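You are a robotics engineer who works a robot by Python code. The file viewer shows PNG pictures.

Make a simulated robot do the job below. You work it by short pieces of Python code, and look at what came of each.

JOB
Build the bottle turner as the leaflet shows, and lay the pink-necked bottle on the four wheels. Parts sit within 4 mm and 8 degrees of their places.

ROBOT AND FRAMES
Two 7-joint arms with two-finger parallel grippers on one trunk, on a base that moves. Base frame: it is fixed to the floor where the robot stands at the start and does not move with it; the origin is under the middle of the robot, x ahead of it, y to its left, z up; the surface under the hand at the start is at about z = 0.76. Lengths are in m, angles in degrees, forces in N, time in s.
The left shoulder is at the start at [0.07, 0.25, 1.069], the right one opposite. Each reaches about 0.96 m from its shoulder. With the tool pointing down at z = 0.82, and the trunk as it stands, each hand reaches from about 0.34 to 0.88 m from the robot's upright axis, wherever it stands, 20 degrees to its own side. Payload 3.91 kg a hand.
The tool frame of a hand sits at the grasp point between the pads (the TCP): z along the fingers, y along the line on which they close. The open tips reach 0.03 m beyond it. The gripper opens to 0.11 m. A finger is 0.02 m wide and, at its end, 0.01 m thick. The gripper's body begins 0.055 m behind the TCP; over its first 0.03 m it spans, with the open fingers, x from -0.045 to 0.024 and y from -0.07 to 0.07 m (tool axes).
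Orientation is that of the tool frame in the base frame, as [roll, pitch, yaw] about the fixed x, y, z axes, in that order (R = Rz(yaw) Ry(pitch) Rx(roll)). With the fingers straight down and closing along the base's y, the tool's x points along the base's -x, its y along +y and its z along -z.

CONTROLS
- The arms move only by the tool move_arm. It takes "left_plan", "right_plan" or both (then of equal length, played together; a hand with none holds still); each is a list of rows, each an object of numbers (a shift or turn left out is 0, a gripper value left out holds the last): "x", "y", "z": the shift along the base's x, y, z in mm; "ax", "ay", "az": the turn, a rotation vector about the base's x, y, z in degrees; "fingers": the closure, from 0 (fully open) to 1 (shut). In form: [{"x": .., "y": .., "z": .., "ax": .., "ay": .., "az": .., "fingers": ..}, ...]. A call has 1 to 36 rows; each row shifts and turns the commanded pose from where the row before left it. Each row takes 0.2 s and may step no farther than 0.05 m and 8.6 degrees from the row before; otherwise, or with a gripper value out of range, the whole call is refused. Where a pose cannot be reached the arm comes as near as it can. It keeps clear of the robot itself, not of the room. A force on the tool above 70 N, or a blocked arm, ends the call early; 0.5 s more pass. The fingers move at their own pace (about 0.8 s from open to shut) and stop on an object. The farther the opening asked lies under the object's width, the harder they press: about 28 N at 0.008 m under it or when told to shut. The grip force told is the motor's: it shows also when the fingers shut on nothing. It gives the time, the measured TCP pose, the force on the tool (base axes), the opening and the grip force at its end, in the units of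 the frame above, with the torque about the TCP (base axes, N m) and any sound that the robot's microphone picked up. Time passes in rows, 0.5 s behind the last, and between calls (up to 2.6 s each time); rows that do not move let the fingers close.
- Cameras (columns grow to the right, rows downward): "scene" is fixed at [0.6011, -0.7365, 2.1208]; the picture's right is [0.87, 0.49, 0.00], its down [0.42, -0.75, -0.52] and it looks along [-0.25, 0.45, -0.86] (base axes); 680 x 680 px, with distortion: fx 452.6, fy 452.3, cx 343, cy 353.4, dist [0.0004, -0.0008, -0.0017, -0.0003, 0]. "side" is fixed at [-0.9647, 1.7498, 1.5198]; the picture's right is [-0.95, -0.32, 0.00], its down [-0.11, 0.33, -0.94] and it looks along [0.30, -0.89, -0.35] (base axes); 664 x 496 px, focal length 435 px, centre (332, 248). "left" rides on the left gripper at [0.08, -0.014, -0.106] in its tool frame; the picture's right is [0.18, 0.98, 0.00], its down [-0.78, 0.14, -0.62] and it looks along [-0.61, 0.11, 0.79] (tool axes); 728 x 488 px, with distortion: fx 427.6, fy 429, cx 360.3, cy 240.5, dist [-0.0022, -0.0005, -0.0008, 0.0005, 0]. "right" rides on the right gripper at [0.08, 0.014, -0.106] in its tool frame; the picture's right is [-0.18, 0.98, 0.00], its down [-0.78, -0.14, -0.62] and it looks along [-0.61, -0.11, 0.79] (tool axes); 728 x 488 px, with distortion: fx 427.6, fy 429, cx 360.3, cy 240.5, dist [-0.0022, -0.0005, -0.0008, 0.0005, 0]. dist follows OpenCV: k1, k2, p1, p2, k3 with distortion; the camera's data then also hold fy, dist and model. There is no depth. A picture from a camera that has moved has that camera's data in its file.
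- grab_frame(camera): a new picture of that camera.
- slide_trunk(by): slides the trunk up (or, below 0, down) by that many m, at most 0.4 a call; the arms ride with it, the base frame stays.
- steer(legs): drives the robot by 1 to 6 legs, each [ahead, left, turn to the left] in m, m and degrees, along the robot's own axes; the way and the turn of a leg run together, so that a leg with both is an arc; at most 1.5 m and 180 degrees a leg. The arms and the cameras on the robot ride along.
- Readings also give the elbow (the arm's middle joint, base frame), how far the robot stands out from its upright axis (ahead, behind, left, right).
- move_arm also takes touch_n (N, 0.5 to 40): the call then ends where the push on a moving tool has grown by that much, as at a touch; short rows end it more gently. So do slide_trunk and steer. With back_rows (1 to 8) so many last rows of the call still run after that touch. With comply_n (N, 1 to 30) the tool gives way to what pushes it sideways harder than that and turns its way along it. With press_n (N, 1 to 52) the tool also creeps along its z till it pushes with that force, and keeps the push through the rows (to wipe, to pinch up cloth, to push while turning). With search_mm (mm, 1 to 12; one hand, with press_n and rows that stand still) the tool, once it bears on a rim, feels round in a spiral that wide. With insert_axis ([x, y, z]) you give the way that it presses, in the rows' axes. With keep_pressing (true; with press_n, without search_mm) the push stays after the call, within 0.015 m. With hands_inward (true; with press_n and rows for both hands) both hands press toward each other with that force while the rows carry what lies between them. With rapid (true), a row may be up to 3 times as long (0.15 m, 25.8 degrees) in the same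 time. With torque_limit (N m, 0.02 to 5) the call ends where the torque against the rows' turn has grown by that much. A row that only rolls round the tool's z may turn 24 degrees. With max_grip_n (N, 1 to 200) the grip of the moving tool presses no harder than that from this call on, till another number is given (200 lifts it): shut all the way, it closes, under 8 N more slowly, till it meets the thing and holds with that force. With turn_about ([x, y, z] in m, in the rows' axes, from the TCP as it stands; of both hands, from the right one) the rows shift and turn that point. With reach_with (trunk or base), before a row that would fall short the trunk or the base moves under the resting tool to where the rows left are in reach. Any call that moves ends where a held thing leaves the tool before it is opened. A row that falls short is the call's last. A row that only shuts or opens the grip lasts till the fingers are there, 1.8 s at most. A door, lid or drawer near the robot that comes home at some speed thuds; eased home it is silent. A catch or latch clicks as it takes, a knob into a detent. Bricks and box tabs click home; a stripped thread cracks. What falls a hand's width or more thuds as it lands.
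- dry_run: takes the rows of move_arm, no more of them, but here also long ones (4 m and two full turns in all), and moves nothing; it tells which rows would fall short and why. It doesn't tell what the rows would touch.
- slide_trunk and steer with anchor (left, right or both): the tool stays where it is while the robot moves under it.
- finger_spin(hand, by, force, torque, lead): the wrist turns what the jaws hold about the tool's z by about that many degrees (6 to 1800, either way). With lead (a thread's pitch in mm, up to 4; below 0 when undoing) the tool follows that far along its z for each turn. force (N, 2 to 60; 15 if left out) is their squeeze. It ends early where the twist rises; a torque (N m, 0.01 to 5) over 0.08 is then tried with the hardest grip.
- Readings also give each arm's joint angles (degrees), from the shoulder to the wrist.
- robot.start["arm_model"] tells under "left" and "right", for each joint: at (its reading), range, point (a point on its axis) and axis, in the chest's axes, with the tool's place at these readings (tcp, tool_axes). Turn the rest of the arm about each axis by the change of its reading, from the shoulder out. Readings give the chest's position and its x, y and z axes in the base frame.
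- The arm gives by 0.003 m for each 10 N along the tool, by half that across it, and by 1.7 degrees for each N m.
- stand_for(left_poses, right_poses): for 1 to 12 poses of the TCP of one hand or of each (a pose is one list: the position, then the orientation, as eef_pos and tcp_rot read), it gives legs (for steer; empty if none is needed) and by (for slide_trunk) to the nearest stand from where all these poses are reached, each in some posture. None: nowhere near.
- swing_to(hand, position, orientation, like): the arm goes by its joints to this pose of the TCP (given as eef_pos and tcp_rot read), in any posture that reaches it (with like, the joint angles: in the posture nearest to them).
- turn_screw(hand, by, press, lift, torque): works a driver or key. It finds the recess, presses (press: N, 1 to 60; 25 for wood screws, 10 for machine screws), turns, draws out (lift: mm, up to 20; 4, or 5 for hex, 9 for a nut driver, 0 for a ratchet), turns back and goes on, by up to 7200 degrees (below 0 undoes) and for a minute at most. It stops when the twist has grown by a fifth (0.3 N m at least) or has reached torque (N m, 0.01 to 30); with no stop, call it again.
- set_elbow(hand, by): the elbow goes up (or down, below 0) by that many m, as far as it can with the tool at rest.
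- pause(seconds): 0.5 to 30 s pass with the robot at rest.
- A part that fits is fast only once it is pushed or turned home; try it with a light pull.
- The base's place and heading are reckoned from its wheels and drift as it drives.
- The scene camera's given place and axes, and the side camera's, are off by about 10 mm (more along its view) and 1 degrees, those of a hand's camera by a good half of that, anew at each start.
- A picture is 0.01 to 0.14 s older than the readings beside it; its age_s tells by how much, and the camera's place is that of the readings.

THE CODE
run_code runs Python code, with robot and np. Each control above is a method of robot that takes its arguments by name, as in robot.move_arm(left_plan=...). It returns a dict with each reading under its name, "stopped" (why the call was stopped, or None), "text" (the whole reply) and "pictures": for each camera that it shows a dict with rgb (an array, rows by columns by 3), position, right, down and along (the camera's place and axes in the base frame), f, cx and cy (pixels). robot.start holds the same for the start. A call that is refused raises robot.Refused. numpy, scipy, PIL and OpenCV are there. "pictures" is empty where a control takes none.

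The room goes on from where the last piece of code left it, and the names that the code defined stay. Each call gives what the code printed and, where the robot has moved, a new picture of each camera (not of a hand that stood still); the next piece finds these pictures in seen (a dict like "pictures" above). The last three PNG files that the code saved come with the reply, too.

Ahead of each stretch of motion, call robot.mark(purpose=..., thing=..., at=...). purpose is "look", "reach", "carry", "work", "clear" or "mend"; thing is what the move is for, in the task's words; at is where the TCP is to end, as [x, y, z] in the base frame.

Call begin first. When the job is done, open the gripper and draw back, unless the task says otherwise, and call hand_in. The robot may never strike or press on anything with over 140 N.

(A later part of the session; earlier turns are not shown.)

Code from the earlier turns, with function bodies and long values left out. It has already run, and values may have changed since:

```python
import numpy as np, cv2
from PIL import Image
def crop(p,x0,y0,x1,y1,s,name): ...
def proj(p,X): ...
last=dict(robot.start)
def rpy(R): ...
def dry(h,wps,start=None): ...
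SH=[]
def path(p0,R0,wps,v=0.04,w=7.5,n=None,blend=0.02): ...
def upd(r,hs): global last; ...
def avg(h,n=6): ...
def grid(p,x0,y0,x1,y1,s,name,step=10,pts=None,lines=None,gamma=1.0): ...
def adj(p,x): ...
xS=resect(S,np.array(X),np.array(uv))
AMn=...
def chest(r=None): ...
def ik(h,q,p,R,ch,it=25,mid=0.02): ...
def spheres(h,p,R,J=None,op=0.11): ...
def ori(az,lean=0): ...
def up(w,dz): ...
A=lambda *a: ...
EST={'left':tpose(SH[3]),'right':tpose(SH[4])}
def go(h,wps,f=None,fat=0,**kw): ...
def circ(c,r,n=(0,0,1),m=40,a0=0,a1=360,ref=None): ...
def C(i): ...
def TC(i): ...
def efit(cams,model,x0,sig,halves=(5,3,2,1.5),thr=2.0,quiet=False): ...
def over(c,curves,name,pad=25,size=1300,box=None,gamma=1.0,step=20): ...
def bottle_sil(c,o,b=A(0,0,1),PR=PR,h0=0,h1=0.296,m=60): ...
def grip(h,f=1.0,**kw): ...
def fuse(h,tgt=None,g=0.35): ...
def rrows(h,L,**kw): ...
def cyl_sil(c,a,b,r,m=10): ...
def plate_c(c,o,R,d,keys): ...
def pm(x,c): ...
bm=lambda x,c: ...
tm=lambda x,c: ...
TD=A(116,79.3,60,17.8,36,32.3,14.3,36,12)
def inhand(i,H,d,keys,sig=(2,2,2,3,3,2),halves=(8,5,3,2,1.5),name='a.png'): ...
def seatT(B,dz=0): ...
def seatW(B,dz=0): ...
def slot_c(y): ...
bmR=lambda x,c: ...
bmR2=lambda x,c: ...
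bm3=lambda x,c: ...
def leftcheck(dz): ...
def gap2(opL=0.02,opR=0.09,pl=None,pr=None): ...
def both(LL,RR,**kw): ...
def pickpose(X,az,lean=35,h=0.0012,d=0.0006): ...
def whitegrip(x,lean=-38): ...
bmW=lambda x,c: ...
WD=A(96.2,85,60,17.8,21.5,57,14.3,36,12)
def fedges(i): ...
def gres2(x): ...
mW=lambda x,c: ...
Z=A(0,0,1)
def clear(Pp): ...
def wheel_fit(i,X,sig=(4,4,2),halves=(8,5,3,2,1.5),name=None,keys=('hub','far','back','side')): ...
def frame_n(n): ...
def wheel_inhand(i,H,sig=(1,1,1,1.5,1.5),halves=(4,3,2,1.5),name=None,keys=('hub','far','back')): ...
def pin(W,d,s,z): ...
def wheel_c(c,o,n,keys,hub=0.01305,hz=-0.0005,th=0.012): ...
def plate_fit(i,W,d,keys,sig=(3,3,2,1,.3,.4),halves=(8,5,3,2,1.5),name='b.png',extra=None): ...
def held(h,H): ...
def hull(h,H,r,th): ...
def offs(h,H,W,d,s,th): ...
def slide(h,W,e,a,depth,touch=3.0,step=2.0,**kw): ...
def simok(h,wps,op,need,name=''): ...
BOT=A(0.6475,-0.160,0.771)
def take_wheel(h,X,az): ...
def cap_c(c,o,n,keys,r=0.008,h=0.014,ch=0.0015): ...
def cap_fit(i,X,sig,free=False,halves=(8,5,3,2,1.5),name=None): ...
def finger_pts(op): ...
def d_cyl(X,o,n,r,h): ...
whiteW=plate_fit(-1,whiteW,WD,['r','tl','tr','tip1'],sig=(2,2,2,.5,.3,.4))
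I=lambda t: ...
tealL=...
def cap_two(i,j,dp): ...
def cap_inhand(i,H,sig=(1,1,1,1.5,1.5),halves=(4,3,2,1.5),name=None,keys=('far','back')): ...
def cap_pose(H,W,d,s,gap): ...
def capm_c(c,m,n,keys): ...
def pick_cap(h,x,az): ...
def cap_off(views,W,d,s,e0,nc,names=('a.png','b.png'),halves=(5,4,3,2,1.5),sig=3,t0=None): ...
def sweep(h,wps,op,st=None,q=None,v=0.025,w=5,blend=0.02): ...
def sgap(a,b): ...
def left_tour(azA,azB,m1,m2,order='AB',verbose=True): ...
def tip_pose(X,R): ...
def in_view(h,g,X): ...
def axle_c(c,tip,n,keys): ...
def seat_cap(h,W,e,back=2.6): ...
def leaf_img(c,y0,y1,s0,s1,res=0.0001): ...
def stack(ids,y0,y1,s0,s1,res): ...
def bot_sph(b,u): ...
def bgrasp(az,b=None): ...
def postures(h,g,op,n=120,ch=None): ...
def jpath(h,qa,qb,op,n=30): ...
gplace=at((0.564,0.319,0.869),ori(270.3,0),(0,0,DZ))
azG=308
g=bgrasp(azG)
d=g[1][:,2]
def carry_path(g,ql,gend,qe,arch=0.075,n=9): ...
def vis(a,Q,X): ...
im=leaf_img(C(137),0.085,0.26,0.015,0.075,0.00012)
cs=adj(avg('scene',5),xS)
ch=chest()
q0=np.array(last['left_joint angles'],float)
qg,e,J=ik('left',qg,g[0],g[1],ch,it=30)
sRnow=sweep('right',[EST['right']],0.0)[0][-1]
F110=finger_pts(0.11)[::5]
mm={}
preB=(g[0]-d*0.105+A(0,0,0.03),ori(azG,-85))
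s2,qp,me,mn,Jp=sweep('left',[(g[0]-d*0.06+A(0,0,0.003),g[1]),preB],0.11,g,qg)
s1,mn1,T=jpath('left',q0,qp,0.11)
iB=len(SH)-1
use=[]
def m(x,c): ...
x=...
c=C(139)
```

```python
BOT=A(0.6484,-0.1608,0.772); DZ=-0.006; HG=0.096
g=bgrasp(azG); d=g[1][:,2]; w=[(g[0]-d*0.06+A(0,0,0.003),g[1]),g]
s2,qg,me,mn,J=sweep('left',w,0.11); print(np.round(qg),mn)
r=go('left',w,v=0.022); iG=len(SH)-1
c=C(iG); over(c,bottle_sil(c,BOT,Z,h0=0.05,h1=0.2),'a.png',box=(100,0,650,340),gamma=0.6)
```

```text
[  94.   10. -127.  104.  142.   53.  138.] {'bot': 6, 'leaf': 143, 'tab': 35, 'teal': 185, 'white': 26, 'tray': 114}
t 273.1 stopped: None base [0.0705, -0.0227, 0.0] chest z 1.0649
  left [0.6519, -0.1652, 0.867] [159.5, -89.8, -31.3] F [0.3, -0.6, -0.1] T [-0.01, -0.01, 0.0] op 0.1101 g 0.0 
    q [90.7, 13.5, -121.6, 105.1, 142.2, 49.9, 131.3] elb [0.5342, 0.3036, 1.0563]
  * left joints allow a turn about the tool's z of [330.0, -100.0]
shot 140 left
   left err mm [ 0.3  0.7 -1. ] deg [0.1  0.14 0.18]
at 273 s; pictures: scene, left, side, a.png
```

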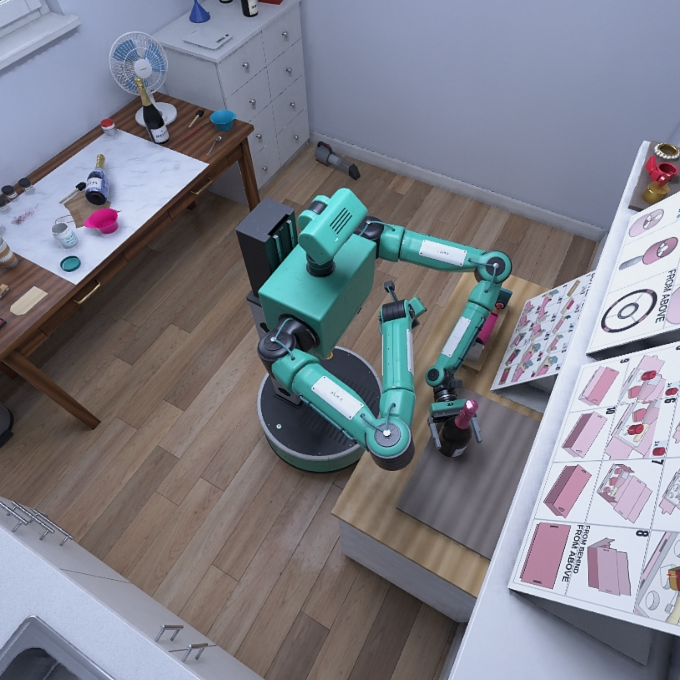

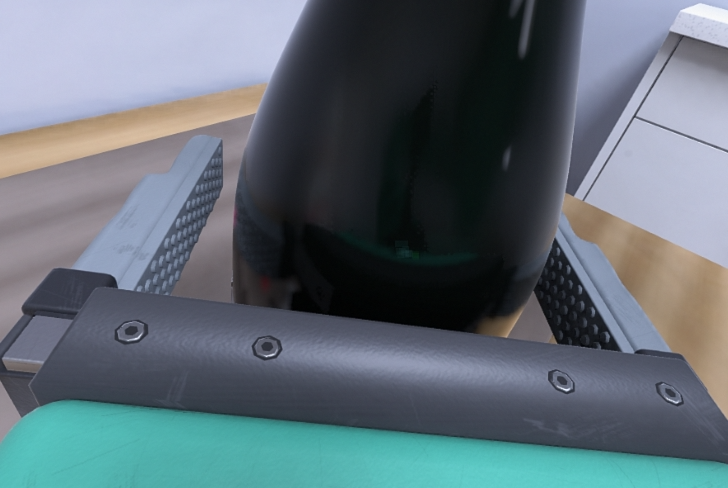

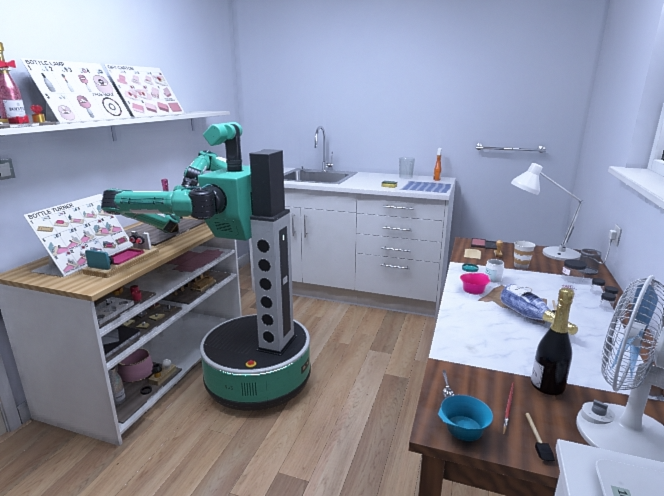

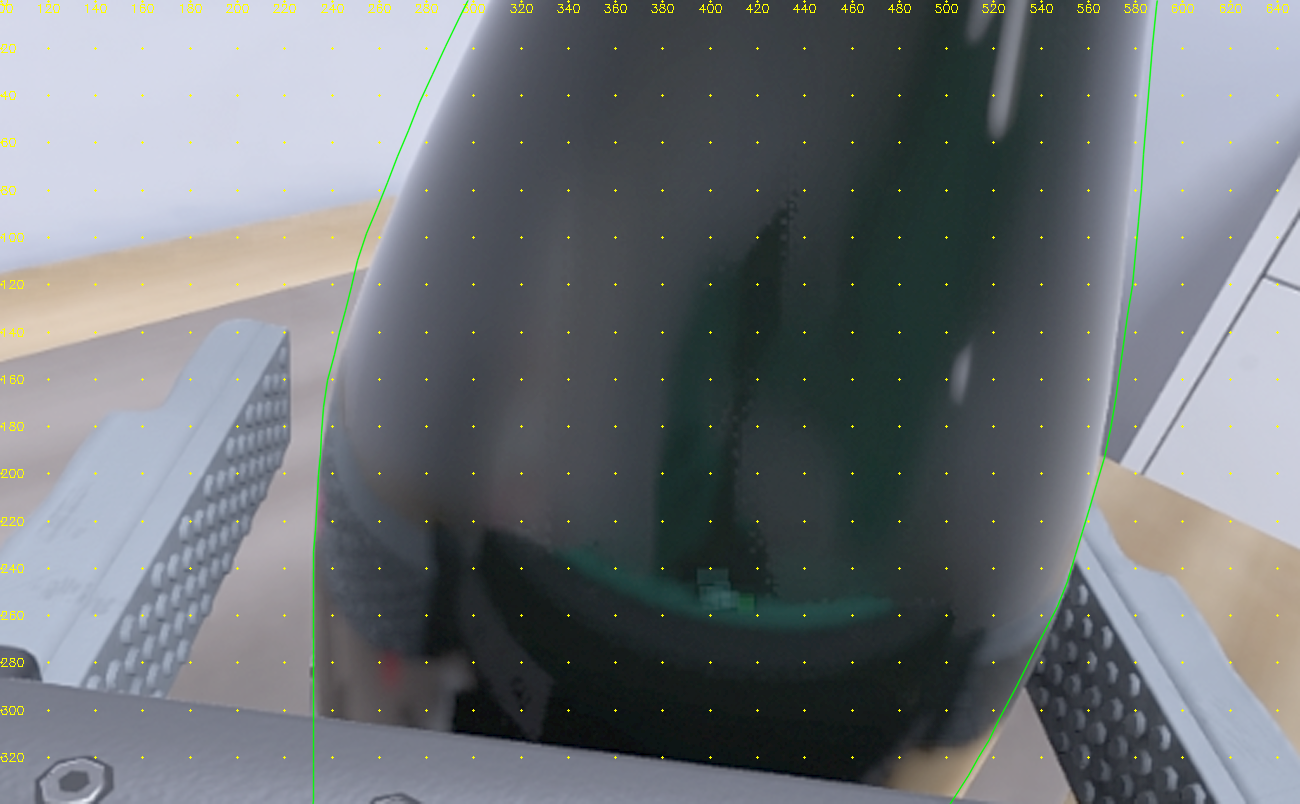

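```python
r=grip('left'); iH=len(SH)-1
assert 0.08<last['left_opening']<0.089
pG,RG=EST['left']; HB=(RG.T@(BOT-pG),RG.T@Z); HB[0][1]=0-HB[1][1]*HG; print('foot in tool',HB)
robot.mark(purpose='carry',thing='pink-necked bottle',at=[float(v) for v in gplace[0]])
r=go('left',[(pG+A(0,0,0.05),RG)],v=0.014,tail=3); iU=len(SH)-1
Image.fromarray(np.clip(128+3*(SH[iU]['pic']['rgb'].astype(int)-SH[iH]['pic']['rgb']),0,255).astype(np.uint8)).save('a.png')
```

```text
t 274.2 stopped: None base [0.0705, -0.0226, 0.0] chest z 1.0649
  left [0.6513, -0.1654, 0.8677] [125.8, -89.9, 2.1] F [-1.8, -0.4, -0.2] T [-0.04, -0.05, -0.03] op 0.0871 g 27.5 
    q [90.5, 13.6, -121.5, 105.2, 141.9, 49.8, 131.3] elb [0.5318, 0.3043, 1.057]
  * left_mean force [-1.45, 0.22, 0.12]
  * right_mean force [0.08, 0.11, 0.1]
  * left joints allow a turn about the tool's z of [330.0, -100.0]
shot 141 left
   left err mm [-0.6  0.3 -0.4] deg [-0.04  0.04 -0.09]
foot in tool (array([-0.0955, -0.0001, -0.0056]), array([ 1.    ,  0.0006, -0.001 ]))
t 276.8 stopped: None base [0.0705, -0.0227, 0.0] chest z 1.0682
  left [0.6535, -0.1655, 0.9171] [107.2, -89.8, 20.8] F [-0.2, 0.4, -13.2] T [-0.06, -0.02, 0.02] op 0.0871 g 28.4 
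    q [95.7, 14.7, -119.6, 108.5, 147.6, 48.7, 129.4] elb [0.5328, 0.3092, 1.0973]
  * left_mean force [0.1, 0.15, -13.31]
  * right_mean force [-0.06, 0.09, 0.07]
  * left joints allow a turn about the tool's z of [330.0, -90.0]
shot 142 left
   left err mm [1.4 0.5 0.4] deg [-0.12  0.06  0.  ]
at 277 s; pictures: scene, left, side, a.png
```

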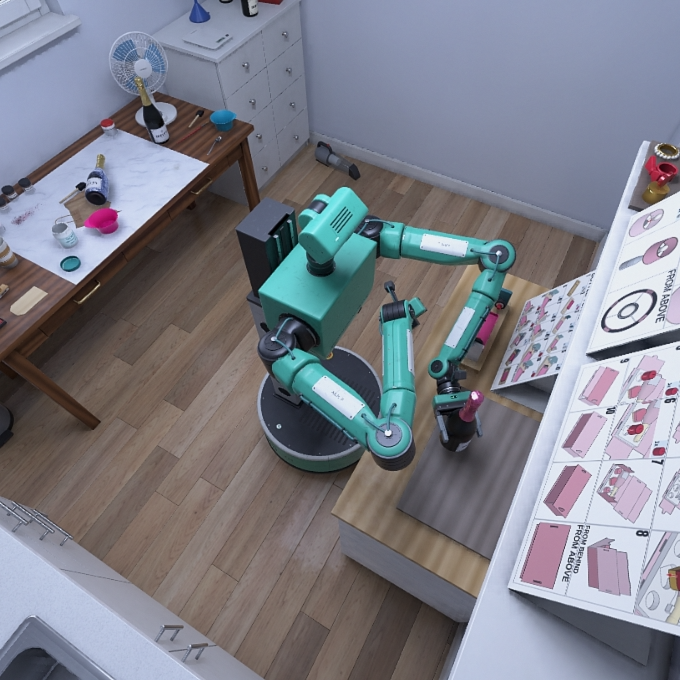

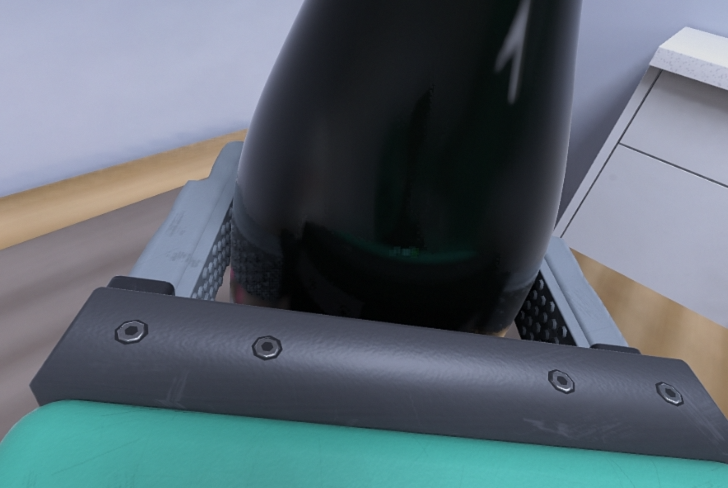

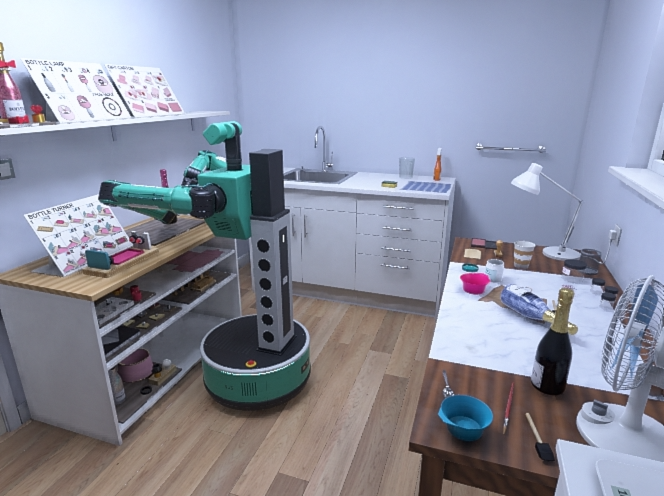

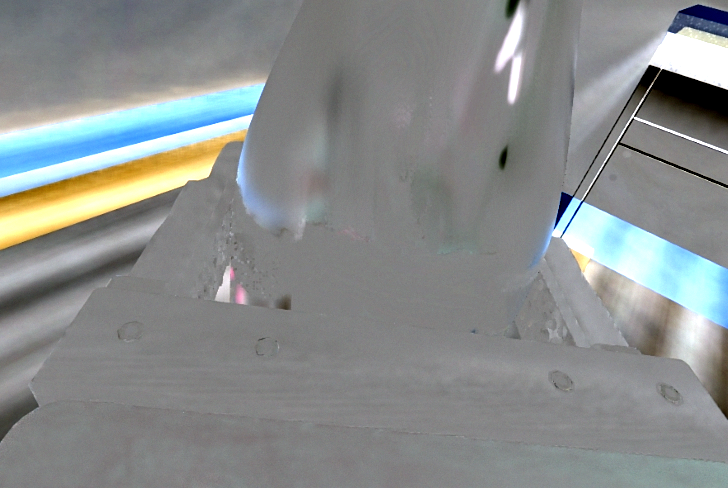

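```python
bottle_up=False; ch=chest(); ql=np.array(last['left_joint angles'],float)
rr_=[robot.grab_frame(camera='left') for k in range(4)]; print([{k:v for k,v in a.items() if 'torque' in k or 'force' in k} for a in rr_],rr_[0].keys())
gl=up(EST['left'],-0.05)
qe,e,J=ik('left',A(95,67,-90,117,93,-92,139),*up(gplace,0.05),ch,it=60); print(np.round(qe))
wc=carry_path(gl,ql,up(gplace,0.05),qe,arch=0.085,n=13)
for gain in(0,0.01,0.03):
    q=ql.copy(); s4=[]; SB=[]; print('gain',gain); mid=AMn['left']['rg'].mean(1)
    for k,(a,Q) in enumerate(path(*EST['left'],wc[1:],v=0.012,w=2.5,blend=0.01)):
        q[2]+=gain*(-90-q[2])*3
        q,e,J=ik('left',q,a,Q,ch); s=spheres('left',a,Q,J,0.086); s4.append(s); b=bot_sph(a+Q@HB[0],Q@HB[1]); SB.append(b)
        if k%4==0: print(np.round(a,3),np.round(q).astype(int),round(e*1e3),round(J[3][2],2),{k:int(v*1e3) for k,v in clear(b).items() if k in('leaf','white','teal')},{k:int(v*1e3) for k,v in clear(s).items() if k in('leaf','white')})
print(sgap(sRnow,np.vstack(s4+SB)),dry('left',path(*EST['left'],wc[1:],n=36,blend=0.01))['text'])
```

```text
[{}, {}, {}, {}] dict_keys(['stopped', 'text', 'taken', 'pictures'])
[ 95.  68. -90. 118.  94. -93. 140.]
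gain 0
[ 0.651 -0.164  0.92 ] [  96   15 -120  108  147   47  130] 0 1.1 {'leaf': 209, 'teal': 498, 'white': 263} {'leaf': 167, 'white': 70}
[ 0.64  -0.153  0.941] [ 100   19 -119  110  142   35  134] 0 1.12 {'leaf': 201, 'teal': 482, 'white': 245} {'leaf': 162, 'white': 85}
[ 0.627 -0.132  0.964] [ 103   25 -117  112  136   20  138] 0 1.14 {'leaf': 187, 'teal': 458, 'white': 219} {'leaf': 160, 'white': 106}
[ 0.613 -0.101  0.983] [ 104   31 -113  113  131    4  140] 0 1.15 {'leaf': 168, 'teal': 424, 'white': 185} {'leaf': 158, 'white': 126}
[ 0.603 -0.062  0.994] [ 105   37 -108  114  130  -12  138] 0 1.15 {'leaf': 147, 'teal': 382, 'white': 144} {'leaf': 159, 'white': 150}
[ 0.595 -0.017  0.997] [ 109   42 -108  115  130  -26  135] 0 1.16 {'leaf': 129, 'teal': 333, 'white': 99} {'leaf': 156, 'white': 143}
[0.591 0.03  0.991] [ 113   46 -110  115  130  -36  134] 0 1.17 {'leaf': 122, 'teal': 283, 'white': 57} {'leaf': 151, 'white': 130}
[0.588 0.077 0.982] [ 116   49 -113  116  127  -44  133] 0 1.18 {'leaf': 122, 'teal': 234, 'white': 29} {'leaf': 139, 'white': 110}
[0.586 0.123 0.969] [ 120   51 -117  116  124  -52  133] 0 1.19 {'leaf': 122, 'teal': 187, 'white': 25} {'leaf': 134, 'white': 81}
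[0.584 0.169 0.955] [ 123   54 -121  116  120  -58  133] 0 1.19 {'leaf': 122, 'teal': 143, 'white': 40} {'leaf': 129, 'white': 68}
[0.58  0.214 0.941] [ 125   56 -125  117  115  -63  134] 0 1.2 {'leaf': 124, 'teal': 102, 'white': 45} {'leaf': 125, 'white': 75}
[0.575 0.26  0.928] [ 128   58 -129  117  110  -69  136] 0 1.19 {'leaf': 128, 'teal': 63, 'white': 51} {'leaf': 122, 'white': 91}
[0.566 0.305 0.916] [ 130   61 -133  118  105  -74  137] 0 1.19 {'leaf': 137, 'teal': 25, 'white': 39} {'leaf': 123, 'white': 118}
gain 0.01
[ 0.651 -0.164  0.92 ] [  96   15 -119  108  147   47  130] 0 1.1 {'leaf': 209, 'teal': 498, 'white': 263} {'leaf': 167, 'white': 69}
[ 0.64  -0.153  0.941] [  99   20 -118  110  143   34  133] 0 1.12 {'leaf': 201, 'teal': 482, 'white': 245} {'leaf': 162, 'white': 84}
[ 0.627 -0.132  0.964] [ 102   25 -116  112  138   19  135] 0 1.14 {'leaf': 187, 'teal': 458, 'white': 219} {'leaf': 160, 'white': 105}
[ 0.613 -0.101  0.983] [ 104   31 -112  113  135    4  136] 0 1.15 {'leaf': 168, 'teal': 424, 'white': 185} {'leaf': 158, 'white': 126}
[ 0.603 -0.062  0.994] [ 106   37 -109  114  134  -12  134] 0 1.15 {'leaf': 147, 'teal': 382, 'white': 144} {'leaf': 159, 'white': 150}
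[ 0.595 -0.017  0.997] [ 110   41 -110  115  133  -24  133] 0 1.17 {'leaf': 129, 'teal': 333, 'white': 99} {'leaf': 156, 'white': 143}
[0.591 0.03  0.991] [ 114   45 -112  115  131  -35  132] 0 1.18 {'leaf': 122, 'teal': 283, 'white': 57} {'leaf': 151, 'white': 130}
[0.588 0.077 0.982] [ 117   48 -115  116  128  -44  132] 0 1.19 {'leaf': 122, 'teal': 234, 'white': 29} {'leaf': 139, 'white': 110}
[0.586 0.123 0.969] [ 120   51 -117  116  124  -51  133] 0 1.19 {'leaf': 122, 'teal': 187, 'white': 25} {'leaf': 134, 'white': 81}
[0.584 0.169 0.955] [ 122   54 -119  116  119  -58  134] 0 1.19 {'leaf': 122, 'teal': 143, 'white': 40} {'leaf': 129, 'white': 68}
[0.58  0.214 0.941] [ 123   57 -122  117  114  -65  135] 0 1.18 {'leaf': 124, 'teal': 102, 'white': 45} {'leaf': 125, 'white': 75}
[0.575 0.26  0.928] [ 123   60 -123  117  108  -71  137] 0 1.18 {'leaf': 128, 'teal': 63, 'white': 51} {'leaf': 122, 'white': 91}
[0.566 0.305 0.916] [ 124   63 -125  118  102  -78  138] 0 1.17 {'leaf': 137, 'teal': 25, 'white': 39} {'leaf': 123, 'white': 118}
gain 0.03
[ 0.651 -0.164  0.92 ] [  95   15 -119  108  147   47  129] 0 1.09 {'leaf': 209, 'teal': 498, 'white': 263} {'leaf': 167, 'white': 68}
[ 0.64  -0.153  0.941] [  97   21 -116  110  144   33  130] 0 1.11 {'leaf': 201, 'teal': 482, 'white': 245} {'leaf': 162, 'white': 81}
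[ 0.627 -0.132  0.964] [ 100   26 -113  112  142   18  130] 0 1.12 {'leaf': 187, 'teal': 458, 'white': 219} {'leaf': 160, 'white': 103}
[ 0.613 -0.101  0.983] [ 103   32 -111  113  141    3  129] 0 1.14 {'leaf': 168, 'teal': 424, 'white': 185} {'leaf': 158, 'white': 126}
[ 0.603 -0.062  0.994] [ 108   36 -111  114  141  -11  128] 0 1.16 {'leaf': 147, 'teal': 382, 'white': 144} {'leaf': 159, 'white': 150}
[ 0.595 -0.017  0.997] [ 113   41 -113  115  138  -23  129] 0 1.18 {'leaf': 129, 'teal': 333, 'white': 99} {'leaf': 156, 'white': 143}
[0.591 0.03  0.991] [ 116   44 -115  115  134  -34  130] 0 1.19 {'leaf': 122, 'teal': 283, 'white': 57} {'leaf': 151, 'white': 130}
[0.588 0.077 0.982] [ 118   48 -116  116  129  -43  132] 0 1.19 {'leaf': 122, 'teal': 234, 'white': 29} {'leaf': 139, 'white': 110}
[0.586 0.123 0.969] [ 119   52 -116  116  123  -52  133] 0 1.19 {'leaf': 122, 'teal': 187, 'white': 25} {'leaf': 134, 'white': 81}
[0.584 0.169 0.955] [ 118   55 -115  116  117  -60  135] 0 1.18 {'leaf': 122, 'teal': 143, 'white': 40} {'leaf': 129, 'white': 68}
[0.58  0.214 0.941] [ 117   59 -114  117  111  -68  137] 0 1.16 {'leaf': 124, 'teal': 102, 'white': 45} {'leaf': 125, 'white': 75}
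[0.575 0.26  0.928] [ 115   62 -113  117  105  -76  138] 0 1.15 {'leaf': 128, 'teal': 63, 'white': 51} {'leaf': 122, 'white': 91}
[0.566 0.305 0.916] [ 113   65 -112  118   99  -83  139] 0 1.13 {'leaf': 137, 'teal': 25, 'white': 39} {'leaf': 123, 'white': 118}
0.08319615871957968 every row is in reach
at 277 s; pictures: scene, side
```

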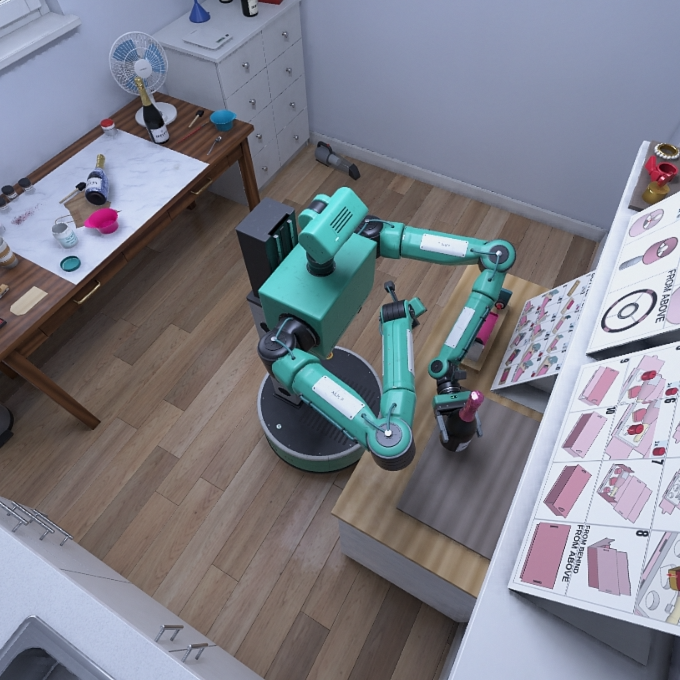

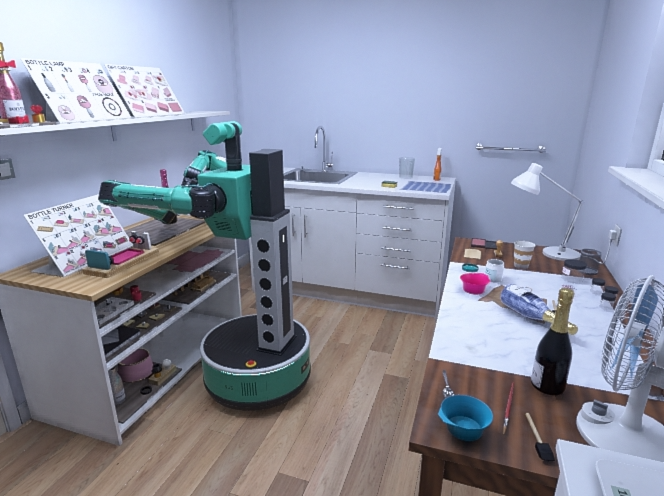

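```python
r=go('left',wc[1:7],v=0.016,w=3.2,blend=0.01); iM=len(SH)-1
def com():
    p,R=EST['left']; F=A(0,0,-13.3); Tq=np.array(last['left_torque'],float)
    a=np.cross(R[:,0],F); b=Tq-np.cross(R@A(0,0,HB[0][2]),F); print('tilt',round(float(np.degrees(np.arccos(R[2,0])))),'com beyond the grip, mm',round(float(a@b/(a@a))*1e3,1),'+-',round(20/np.linalg.norm(a),1))
com()
Image.fromarray(np.clip(128+3*(SH[iM]['pic']['rgb'].astype(int)-SH[iU]['pic']['rgb']),0,255).astype(np.uint8)).save('a.png')
PRb=A(0.030,0.039,0.044,0.044,0.044,0.0415,0.0372,0.0322,0.025,0.0205,0.017,0.015,0.015,0.017,0.017)
for i,nm in((iU,'b.png'),(iM,'c.png')):
    c=TC(i); over(c,bottle_sil(c,HB[0],HB[1],PR=PRb,h0=0.05,h1=0.2),nm,box=(180,0,650,340),gamma=0.6,size=900)
```

```text
t 281.2 stopped: None base [0.0705, -0.0227, 0.0] chest z 1.0671
  left [0.5951, -0.0239, 0.9979] [-165.9, -58.4, -101.2] F [0.3, 0.3, -13.2] T [-0.02, 0.0, -0.01] op 0.0871 g 28.0 
    q [107.9, 41.6, -106.9, 115.5, 129.6, -24.1, 136.8] elb [0.4382, 0.4777, 1.1569]
  * left joints allow a turn about the tool's z of [320.0, -60.0]
shot 143 left
   left err mm [-0.8  0.6  0.4] deg [-0.08  0.1  -0.08]
tilt 32 com beyond the grip, mm 6.0 +- 2.9
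at 281 s; pictures: scene, left, side, a.png, b.png, c.png
```

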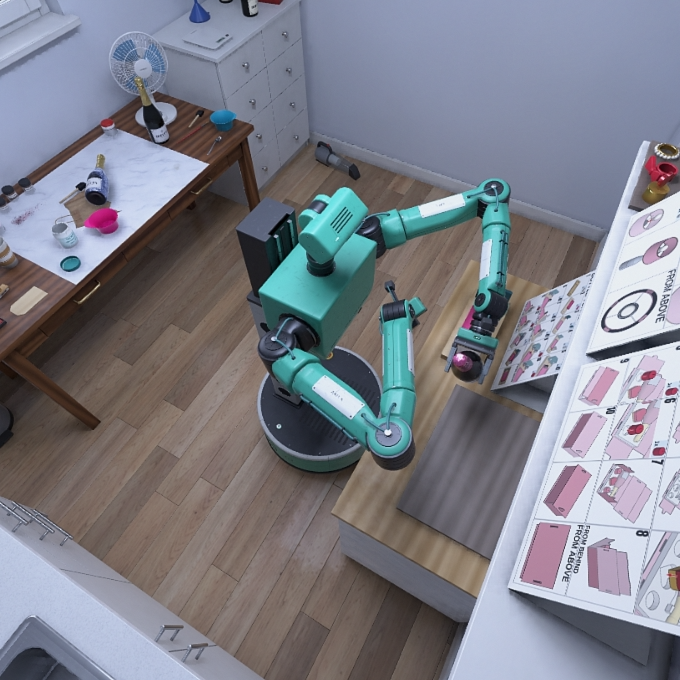

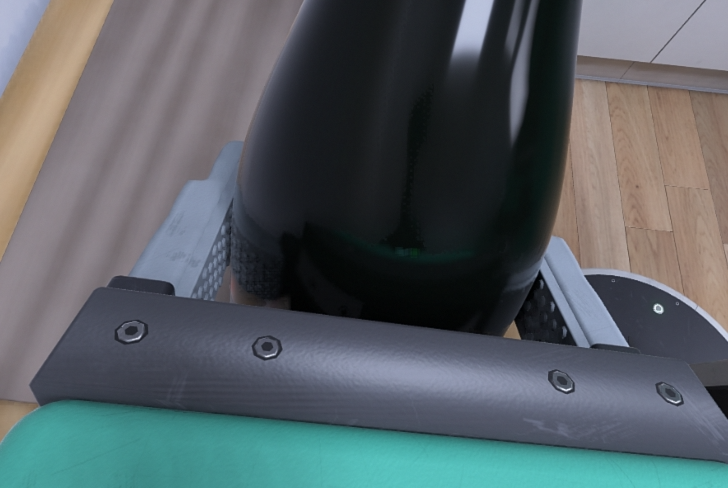

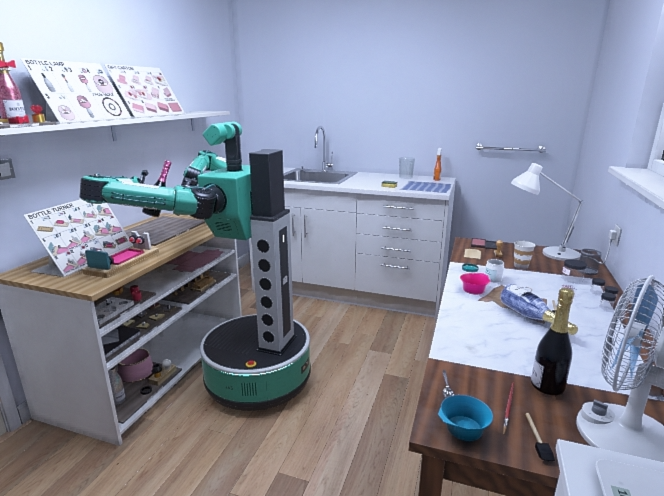

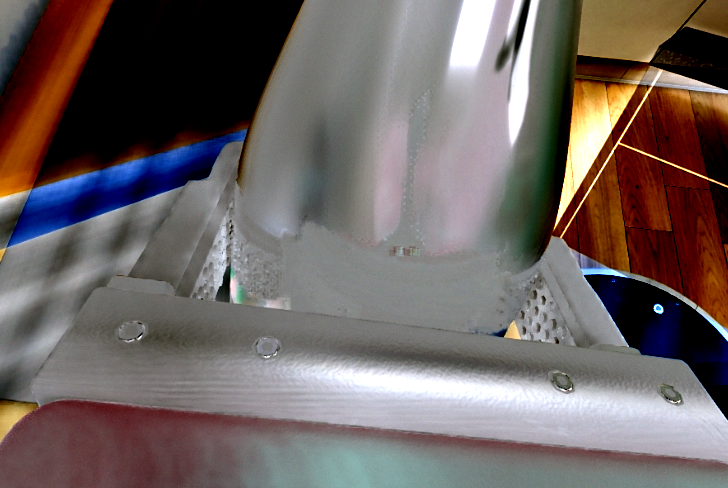

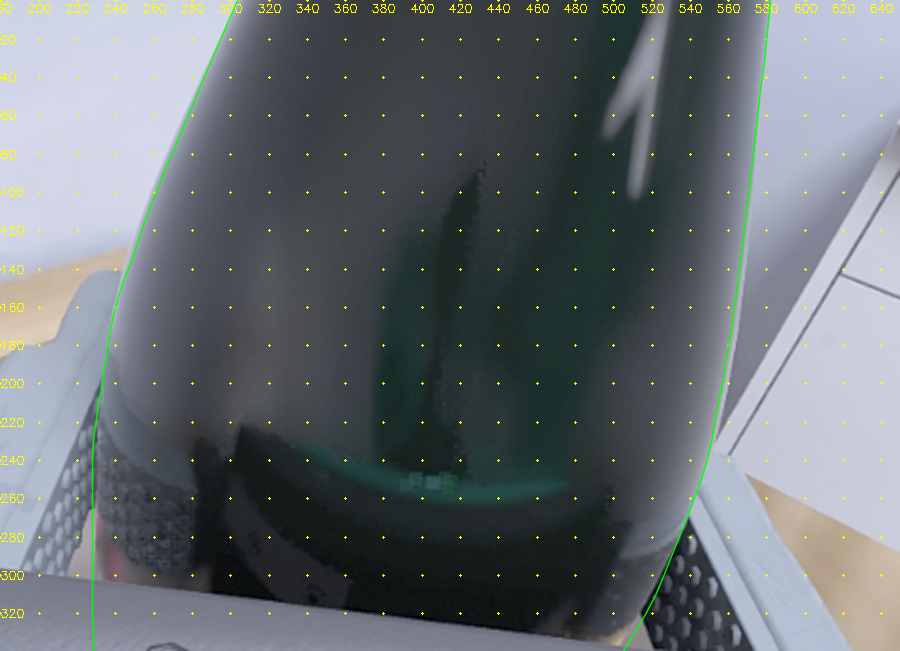

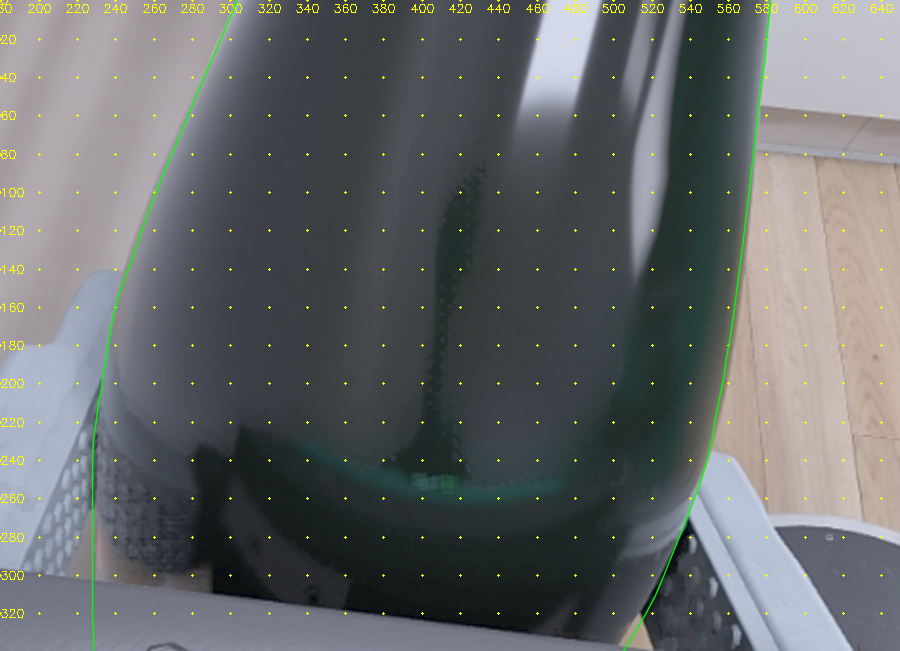

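```python
Ts=[np.array(last['left_torque'],float)]
for k in range(2):
    r=robot.pause(seconds=0.5); Ts.append(np.array(r['left_torque'],float))
print(Ts); last['left_torque']=list(np.mean(Ts,0)); com()
p,R=EST['left']; F=A(0,0,-13.3); a=np.cross(R[:,0],F); dh=a@(np.mean(Ts,0)-np.cross(R@A(0,0,HB[0][2]),F))/(a@a)
assert abs(dh)<0.009
Rp=ori(270.4,0); foot=A(0.5642,0.4145,0.8693); gplace=(foot-Rp@HB[0],Rp); print(gplace[0])
hovB=(gplace[0]+A(0,-0.005,0.012),Rp)
w=wc[7:12]+[(gplace[0]+A(0,-0.010,0.045),Rp),hovB]
q=np.array(last['left_joint angles'],float); ch=chest()
for k,(a,Q) in enumerate(path(*EST['left'],w,v=0.018,w=3.2,blend=0.012)):
    q,e,J=ik('left',q,a,Q,ch); b=bot_sph(a+Q@HB[0],Q@HB[1]); ft=circ(a+Q@HB[0],0.034,Q[:,0])
    if k%2==0: print(np.round(a,3),np.round(q).astype(int),round(e*1e3),{k:int(v*1e3) for k,v in clear(b).items() if k in('leaf','white')},'foot y',round(ft[:,1].max(),4))
r=go('left',w,v=0.018,w=3.2,blend=0.012,tail=2); iP=len(SH)-1; com()
c=TC(iP); over(c,bottle_sil(c,HB[0],HB[1],PR=PRb,h0=0.05,h1=0.2),'a.png',box=(180,0,650,340),gamma=0.6,size=900)
fuse('right',EST['right']); iR=len(SH)-1; c=C(iR); p,R=EST['left']
over(c,bottle_sil(c,p+R@HB[0],R@HB[1],PR=PRb)+plate_c(c,*whiteW,WD,['r','Br','tl','tr'])+plate_c(c,*tealL,TD,['l','t','b']),'b.png',box=(410,0,728,340),gamma=0.7)
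```

```text
[array([-0.02,  0.  , -0.01]), array([-0.05, -0.05, -0.02]), array([-0.05, -0.01, -0.02])]
tilt 32 com beyond the grip, mm 3.7 +- 2.9
[0.5648 0.319  0.8637]
[ 0.595 -0.018  0.997] [ 108   42 -107  115  130  -26  136] 0 {'leaf': 130, 'white': 100} foot y 0.0663
[0.592 0.01  0.994] [ 110   44 -108  115  130  -33  135] 0 {'leaf': 123, 'white': 74} foot y 0.0995
[0.59  0.043 0.989] [ 113   47 -110  115  128  -39  134] 0 {'leaf': 122, 'white': 47} foot y 0.1373
[0.588 0.077 0.982] [ 116   49 -112  115  127  -45  133] 0 {'leaf': 122, 'white': 29} foot y 0.1751
[0.587 0.111 0.972] [ 118   51 -115  116  124  -51  133] 0 {'leaf': 122, 'white': 24} foot y 0.2116
[0.585 0.144 0.963] [ 120   53 -118  116  122  -55  133] 0 {'leaf': 122, 'white': 33} foot y 0.2469
[0.583 0.178 0.952] [ 122   55 -120  116  118  -60  134] 0 {'leaf': 122, 'white': 42} foot y 0.2811
[0.58  0.211 0.942] [ 124   56 -123  116  115  -64  134] 0 {'leaf': 124, 'white': 45} foot y 0.3142
[0.577 0.244 0.932] [ 126   58 -126  117  111  -68  135] 0 {'leaf': 127, 'white': 50} foot y 0.3462
[0.572 0.275 0.921] [ 127   59 -129  117  107  -71  137] 0 {'leaf': 131, 'white': 49} foot y 0.3746
[0.566 0.303 0.909] [ 128   60 -132  118  103  -75  139] 0 {'leaf': 135, 'white': 28} foot y 0.3989
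[0.565 0.313 0.883] [ 126   61 -133  118  100  -73  139] 0 {'leaf': 124, 'white': 0} foot y 0.4086
t 287.8 stopped: None base [0.0705, -0.0227, 0.0] chest z 1.0679
  left [0.5646, 0.313, 0.8756] [179.9, 0.0, -89.4] F [0.1, 0.0, -13.0] T [-0.05, 0.03, 0.01] op 0.0871 g 28.1 
    q [118.7, 63.6, -124.7, 118.5, 96.8, -76.7, 140.9] elb [0.3111, 0.5749, 1.1515]
  * left_mean force [0.3, -0.11, -13.47]
  * right_mean force [-0.14, 0.25, -0.23]
  * left joints allow a turn about the tool's z of [310.0, -30.0]
shot 144 left
   left err mm [-0.4 -0.7 -0.2] deg [-0.08  0.05  0.18]
tilt 90 com beyond the grip, mm -3.7 +- 1.5
shot 145 right
   right err mm [ 1.1  0.5 -0.7] deg [0.06 0.09 0.03]
at 288 s; pictures: scene, left, side, a.png, b.png
```

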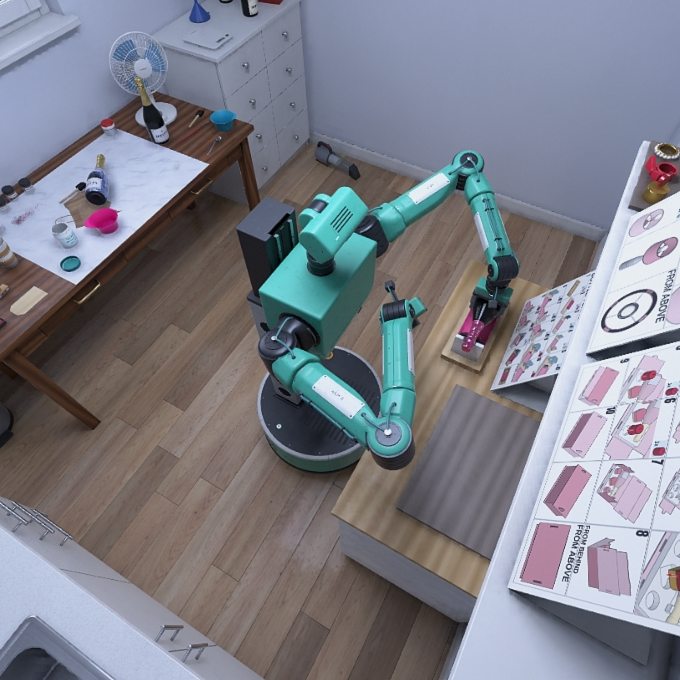

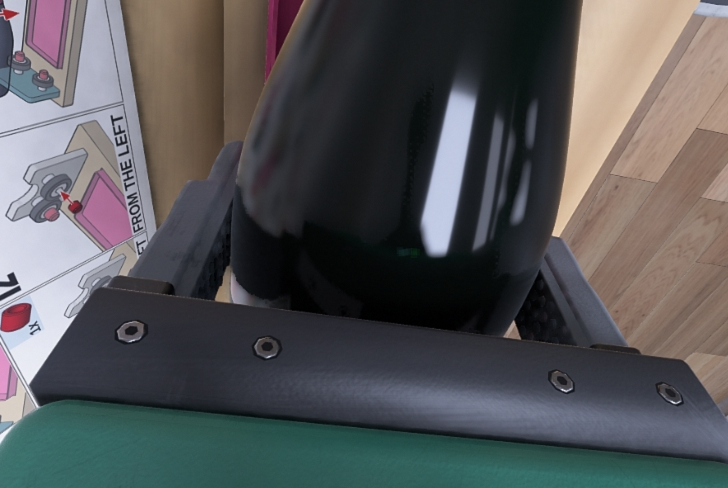

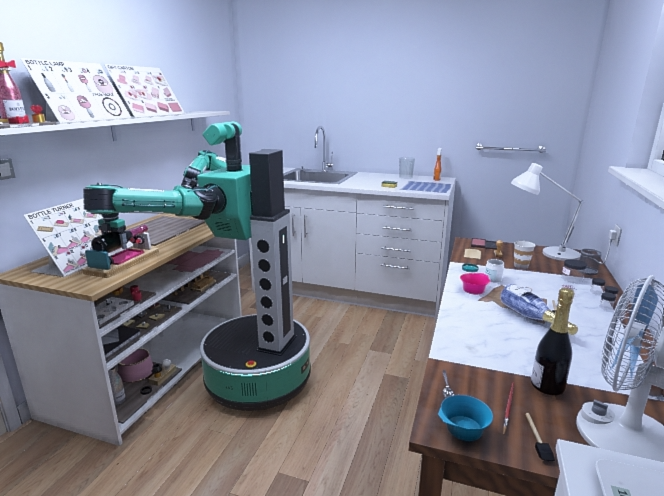

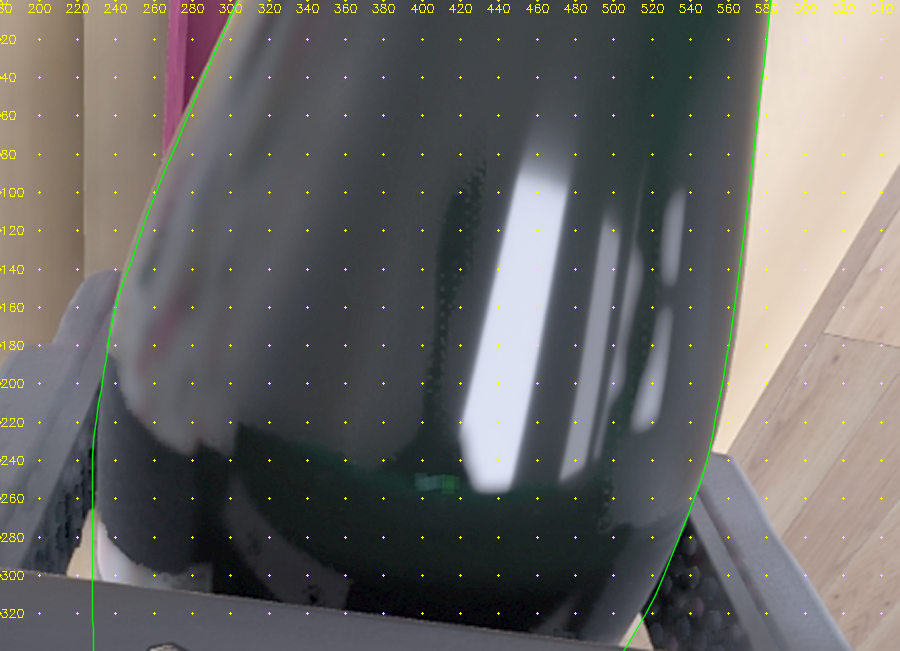

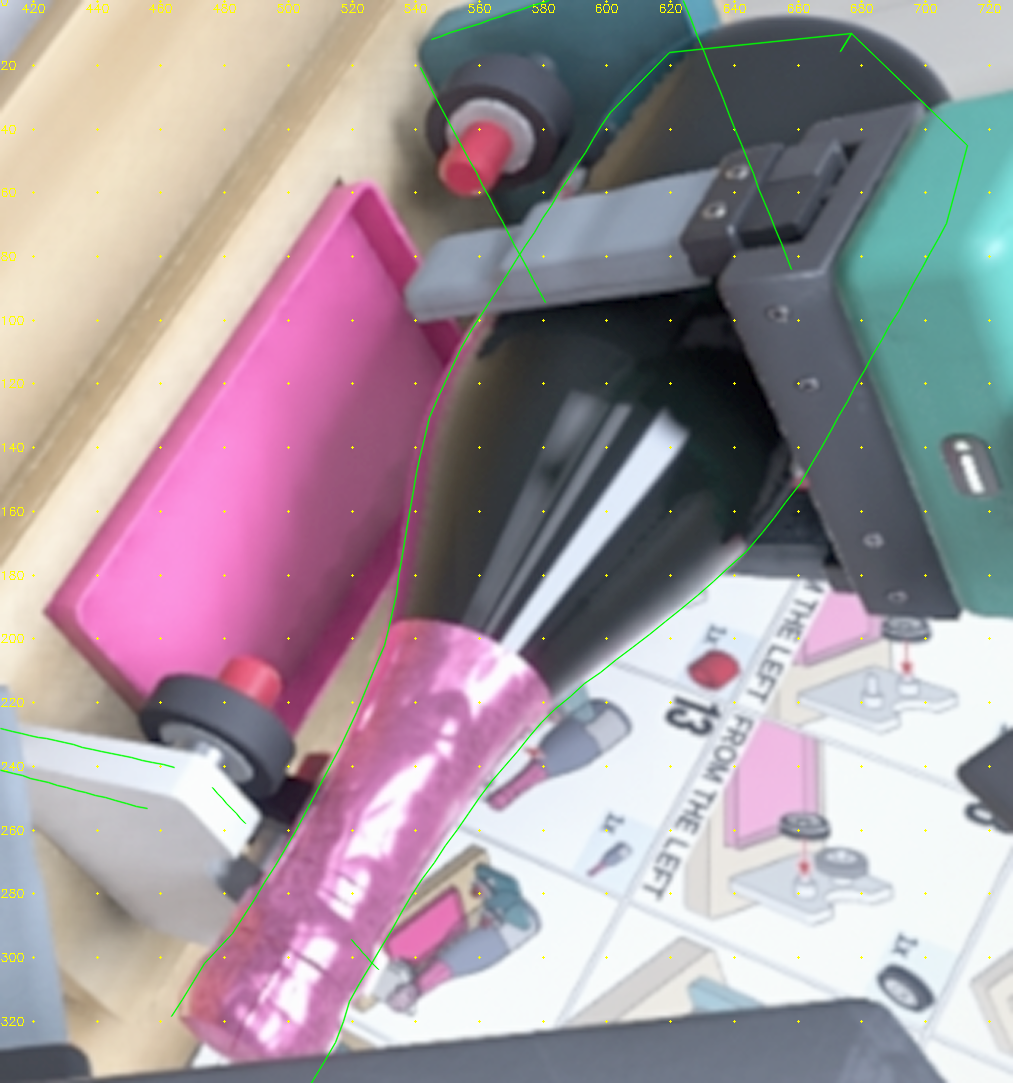

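```python
p0=EST['left'][0].copy(); dl=(gplace[0]-p0)*1e3; print(dl)
r=rrows('left',[(dl[0]/3,dl[1]/3,-2.3)]*3+[(0,0,-1.5)]*8+[(0,0,0)]*2,touch_n=12)
print(r['text']); print('went',(EST['left'][0]-p0)*1e3)
fuse('right',EST['right']); iR=len(SH)-1; c=C(iR)
grid(c,410,0,728,340,3.2,'b.png',0,gamma=0.7)
crop(avg('side',6),60,215,180,295,8,'a.png')
```

```text
[  0.1569   5.2499 -11.9162]
t 290.5 stopped: stopped in row 11 (left hand): the force on the tool changed by as much as was asked; the commanded pose now lies on the row's line, as far along as the tool got base [0.0705, -0.0227, 0.0] chest z 1.0678
  left [0.565, 0.3192, 0.8639] [-180.0, 0.1, -89.6] F [-1.9, -0.7, -9.8] T [0.1, 0.02, -0.02] op 0.0871 g 28.0 
    q [117.3, 64.1, -124.8, 118.1, 95.4, -76.0, 140.2] elb [0.3132, 0.5766, 1.1426]
  * left joints allow a turn about the tool's z of [310.0, -30.0]
  * stopped in row 11 (left hand) the force on the tool changed by as much as was asked; the commanded pose now lies on the row's line, as far along as the tool got
shot 146 left
clock: 290.5
left_eef_pos: [0.565, 0.3192, 0.8639]
left_tcp_rot: [-180.0, 0.1, -89.6]
left_ft_force: [-1.9, -0.7, -9.8]
left_torque: [0.1, 0.02, -0.02]
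left_opening: 0.0871
left_grip_force: 28.0
left_joint angles: [117.3, 64.1, -124.8, 118.1, 95.4, -76.0, 140.2]
left_elbow: [0.3132, 0.5766, 1.1426]
right_eef_pos: [0.3792, 0.082, 0.983]
right_tcp_rot: [143.1, -18.0, 154.7]
right_ft_force: [-0.3, 0.7, -0.3]
right_torque: [-0.01, 0.02, 0.01]
right_opening: 0.0001
right_grip_force: 21.9
right_joint angles: [101.3, 18.5, -87.1, 135.4, -102.0, 53.0, -23.1]
right_elbow: [0.5146, -0.3836, 1.1451]
left joints allow a turn about the tool's z of: [310.0, -30.0]
trunk travel left (down, up): [-0.504, 0.436]
robot x, y, heading: [0.0705, -0.0227, 0.0]
stands out: [0.554, 0.29, 0.687, 0.428]
chest position: [0.0731, -0.0226, 1.0678]
chest axes: [[1.0, 0.0, -0.004], [0.0, 1.0, -0.0017], [0.004, 0.0017, 1.0]]
stopped in row 11 (left hand): the force on the tool changed by as much as was asked; the commanded pose now lies on the row's line, as far along as the tool got
went [  0.0515   6.258  -11.7219]
shot 147 right
   right err mm [ 0.4  0.3 -0.4] deg [0.04 0.06 0.02]
at 291 s; pictures: scene, left, side, b.png, a.png
```

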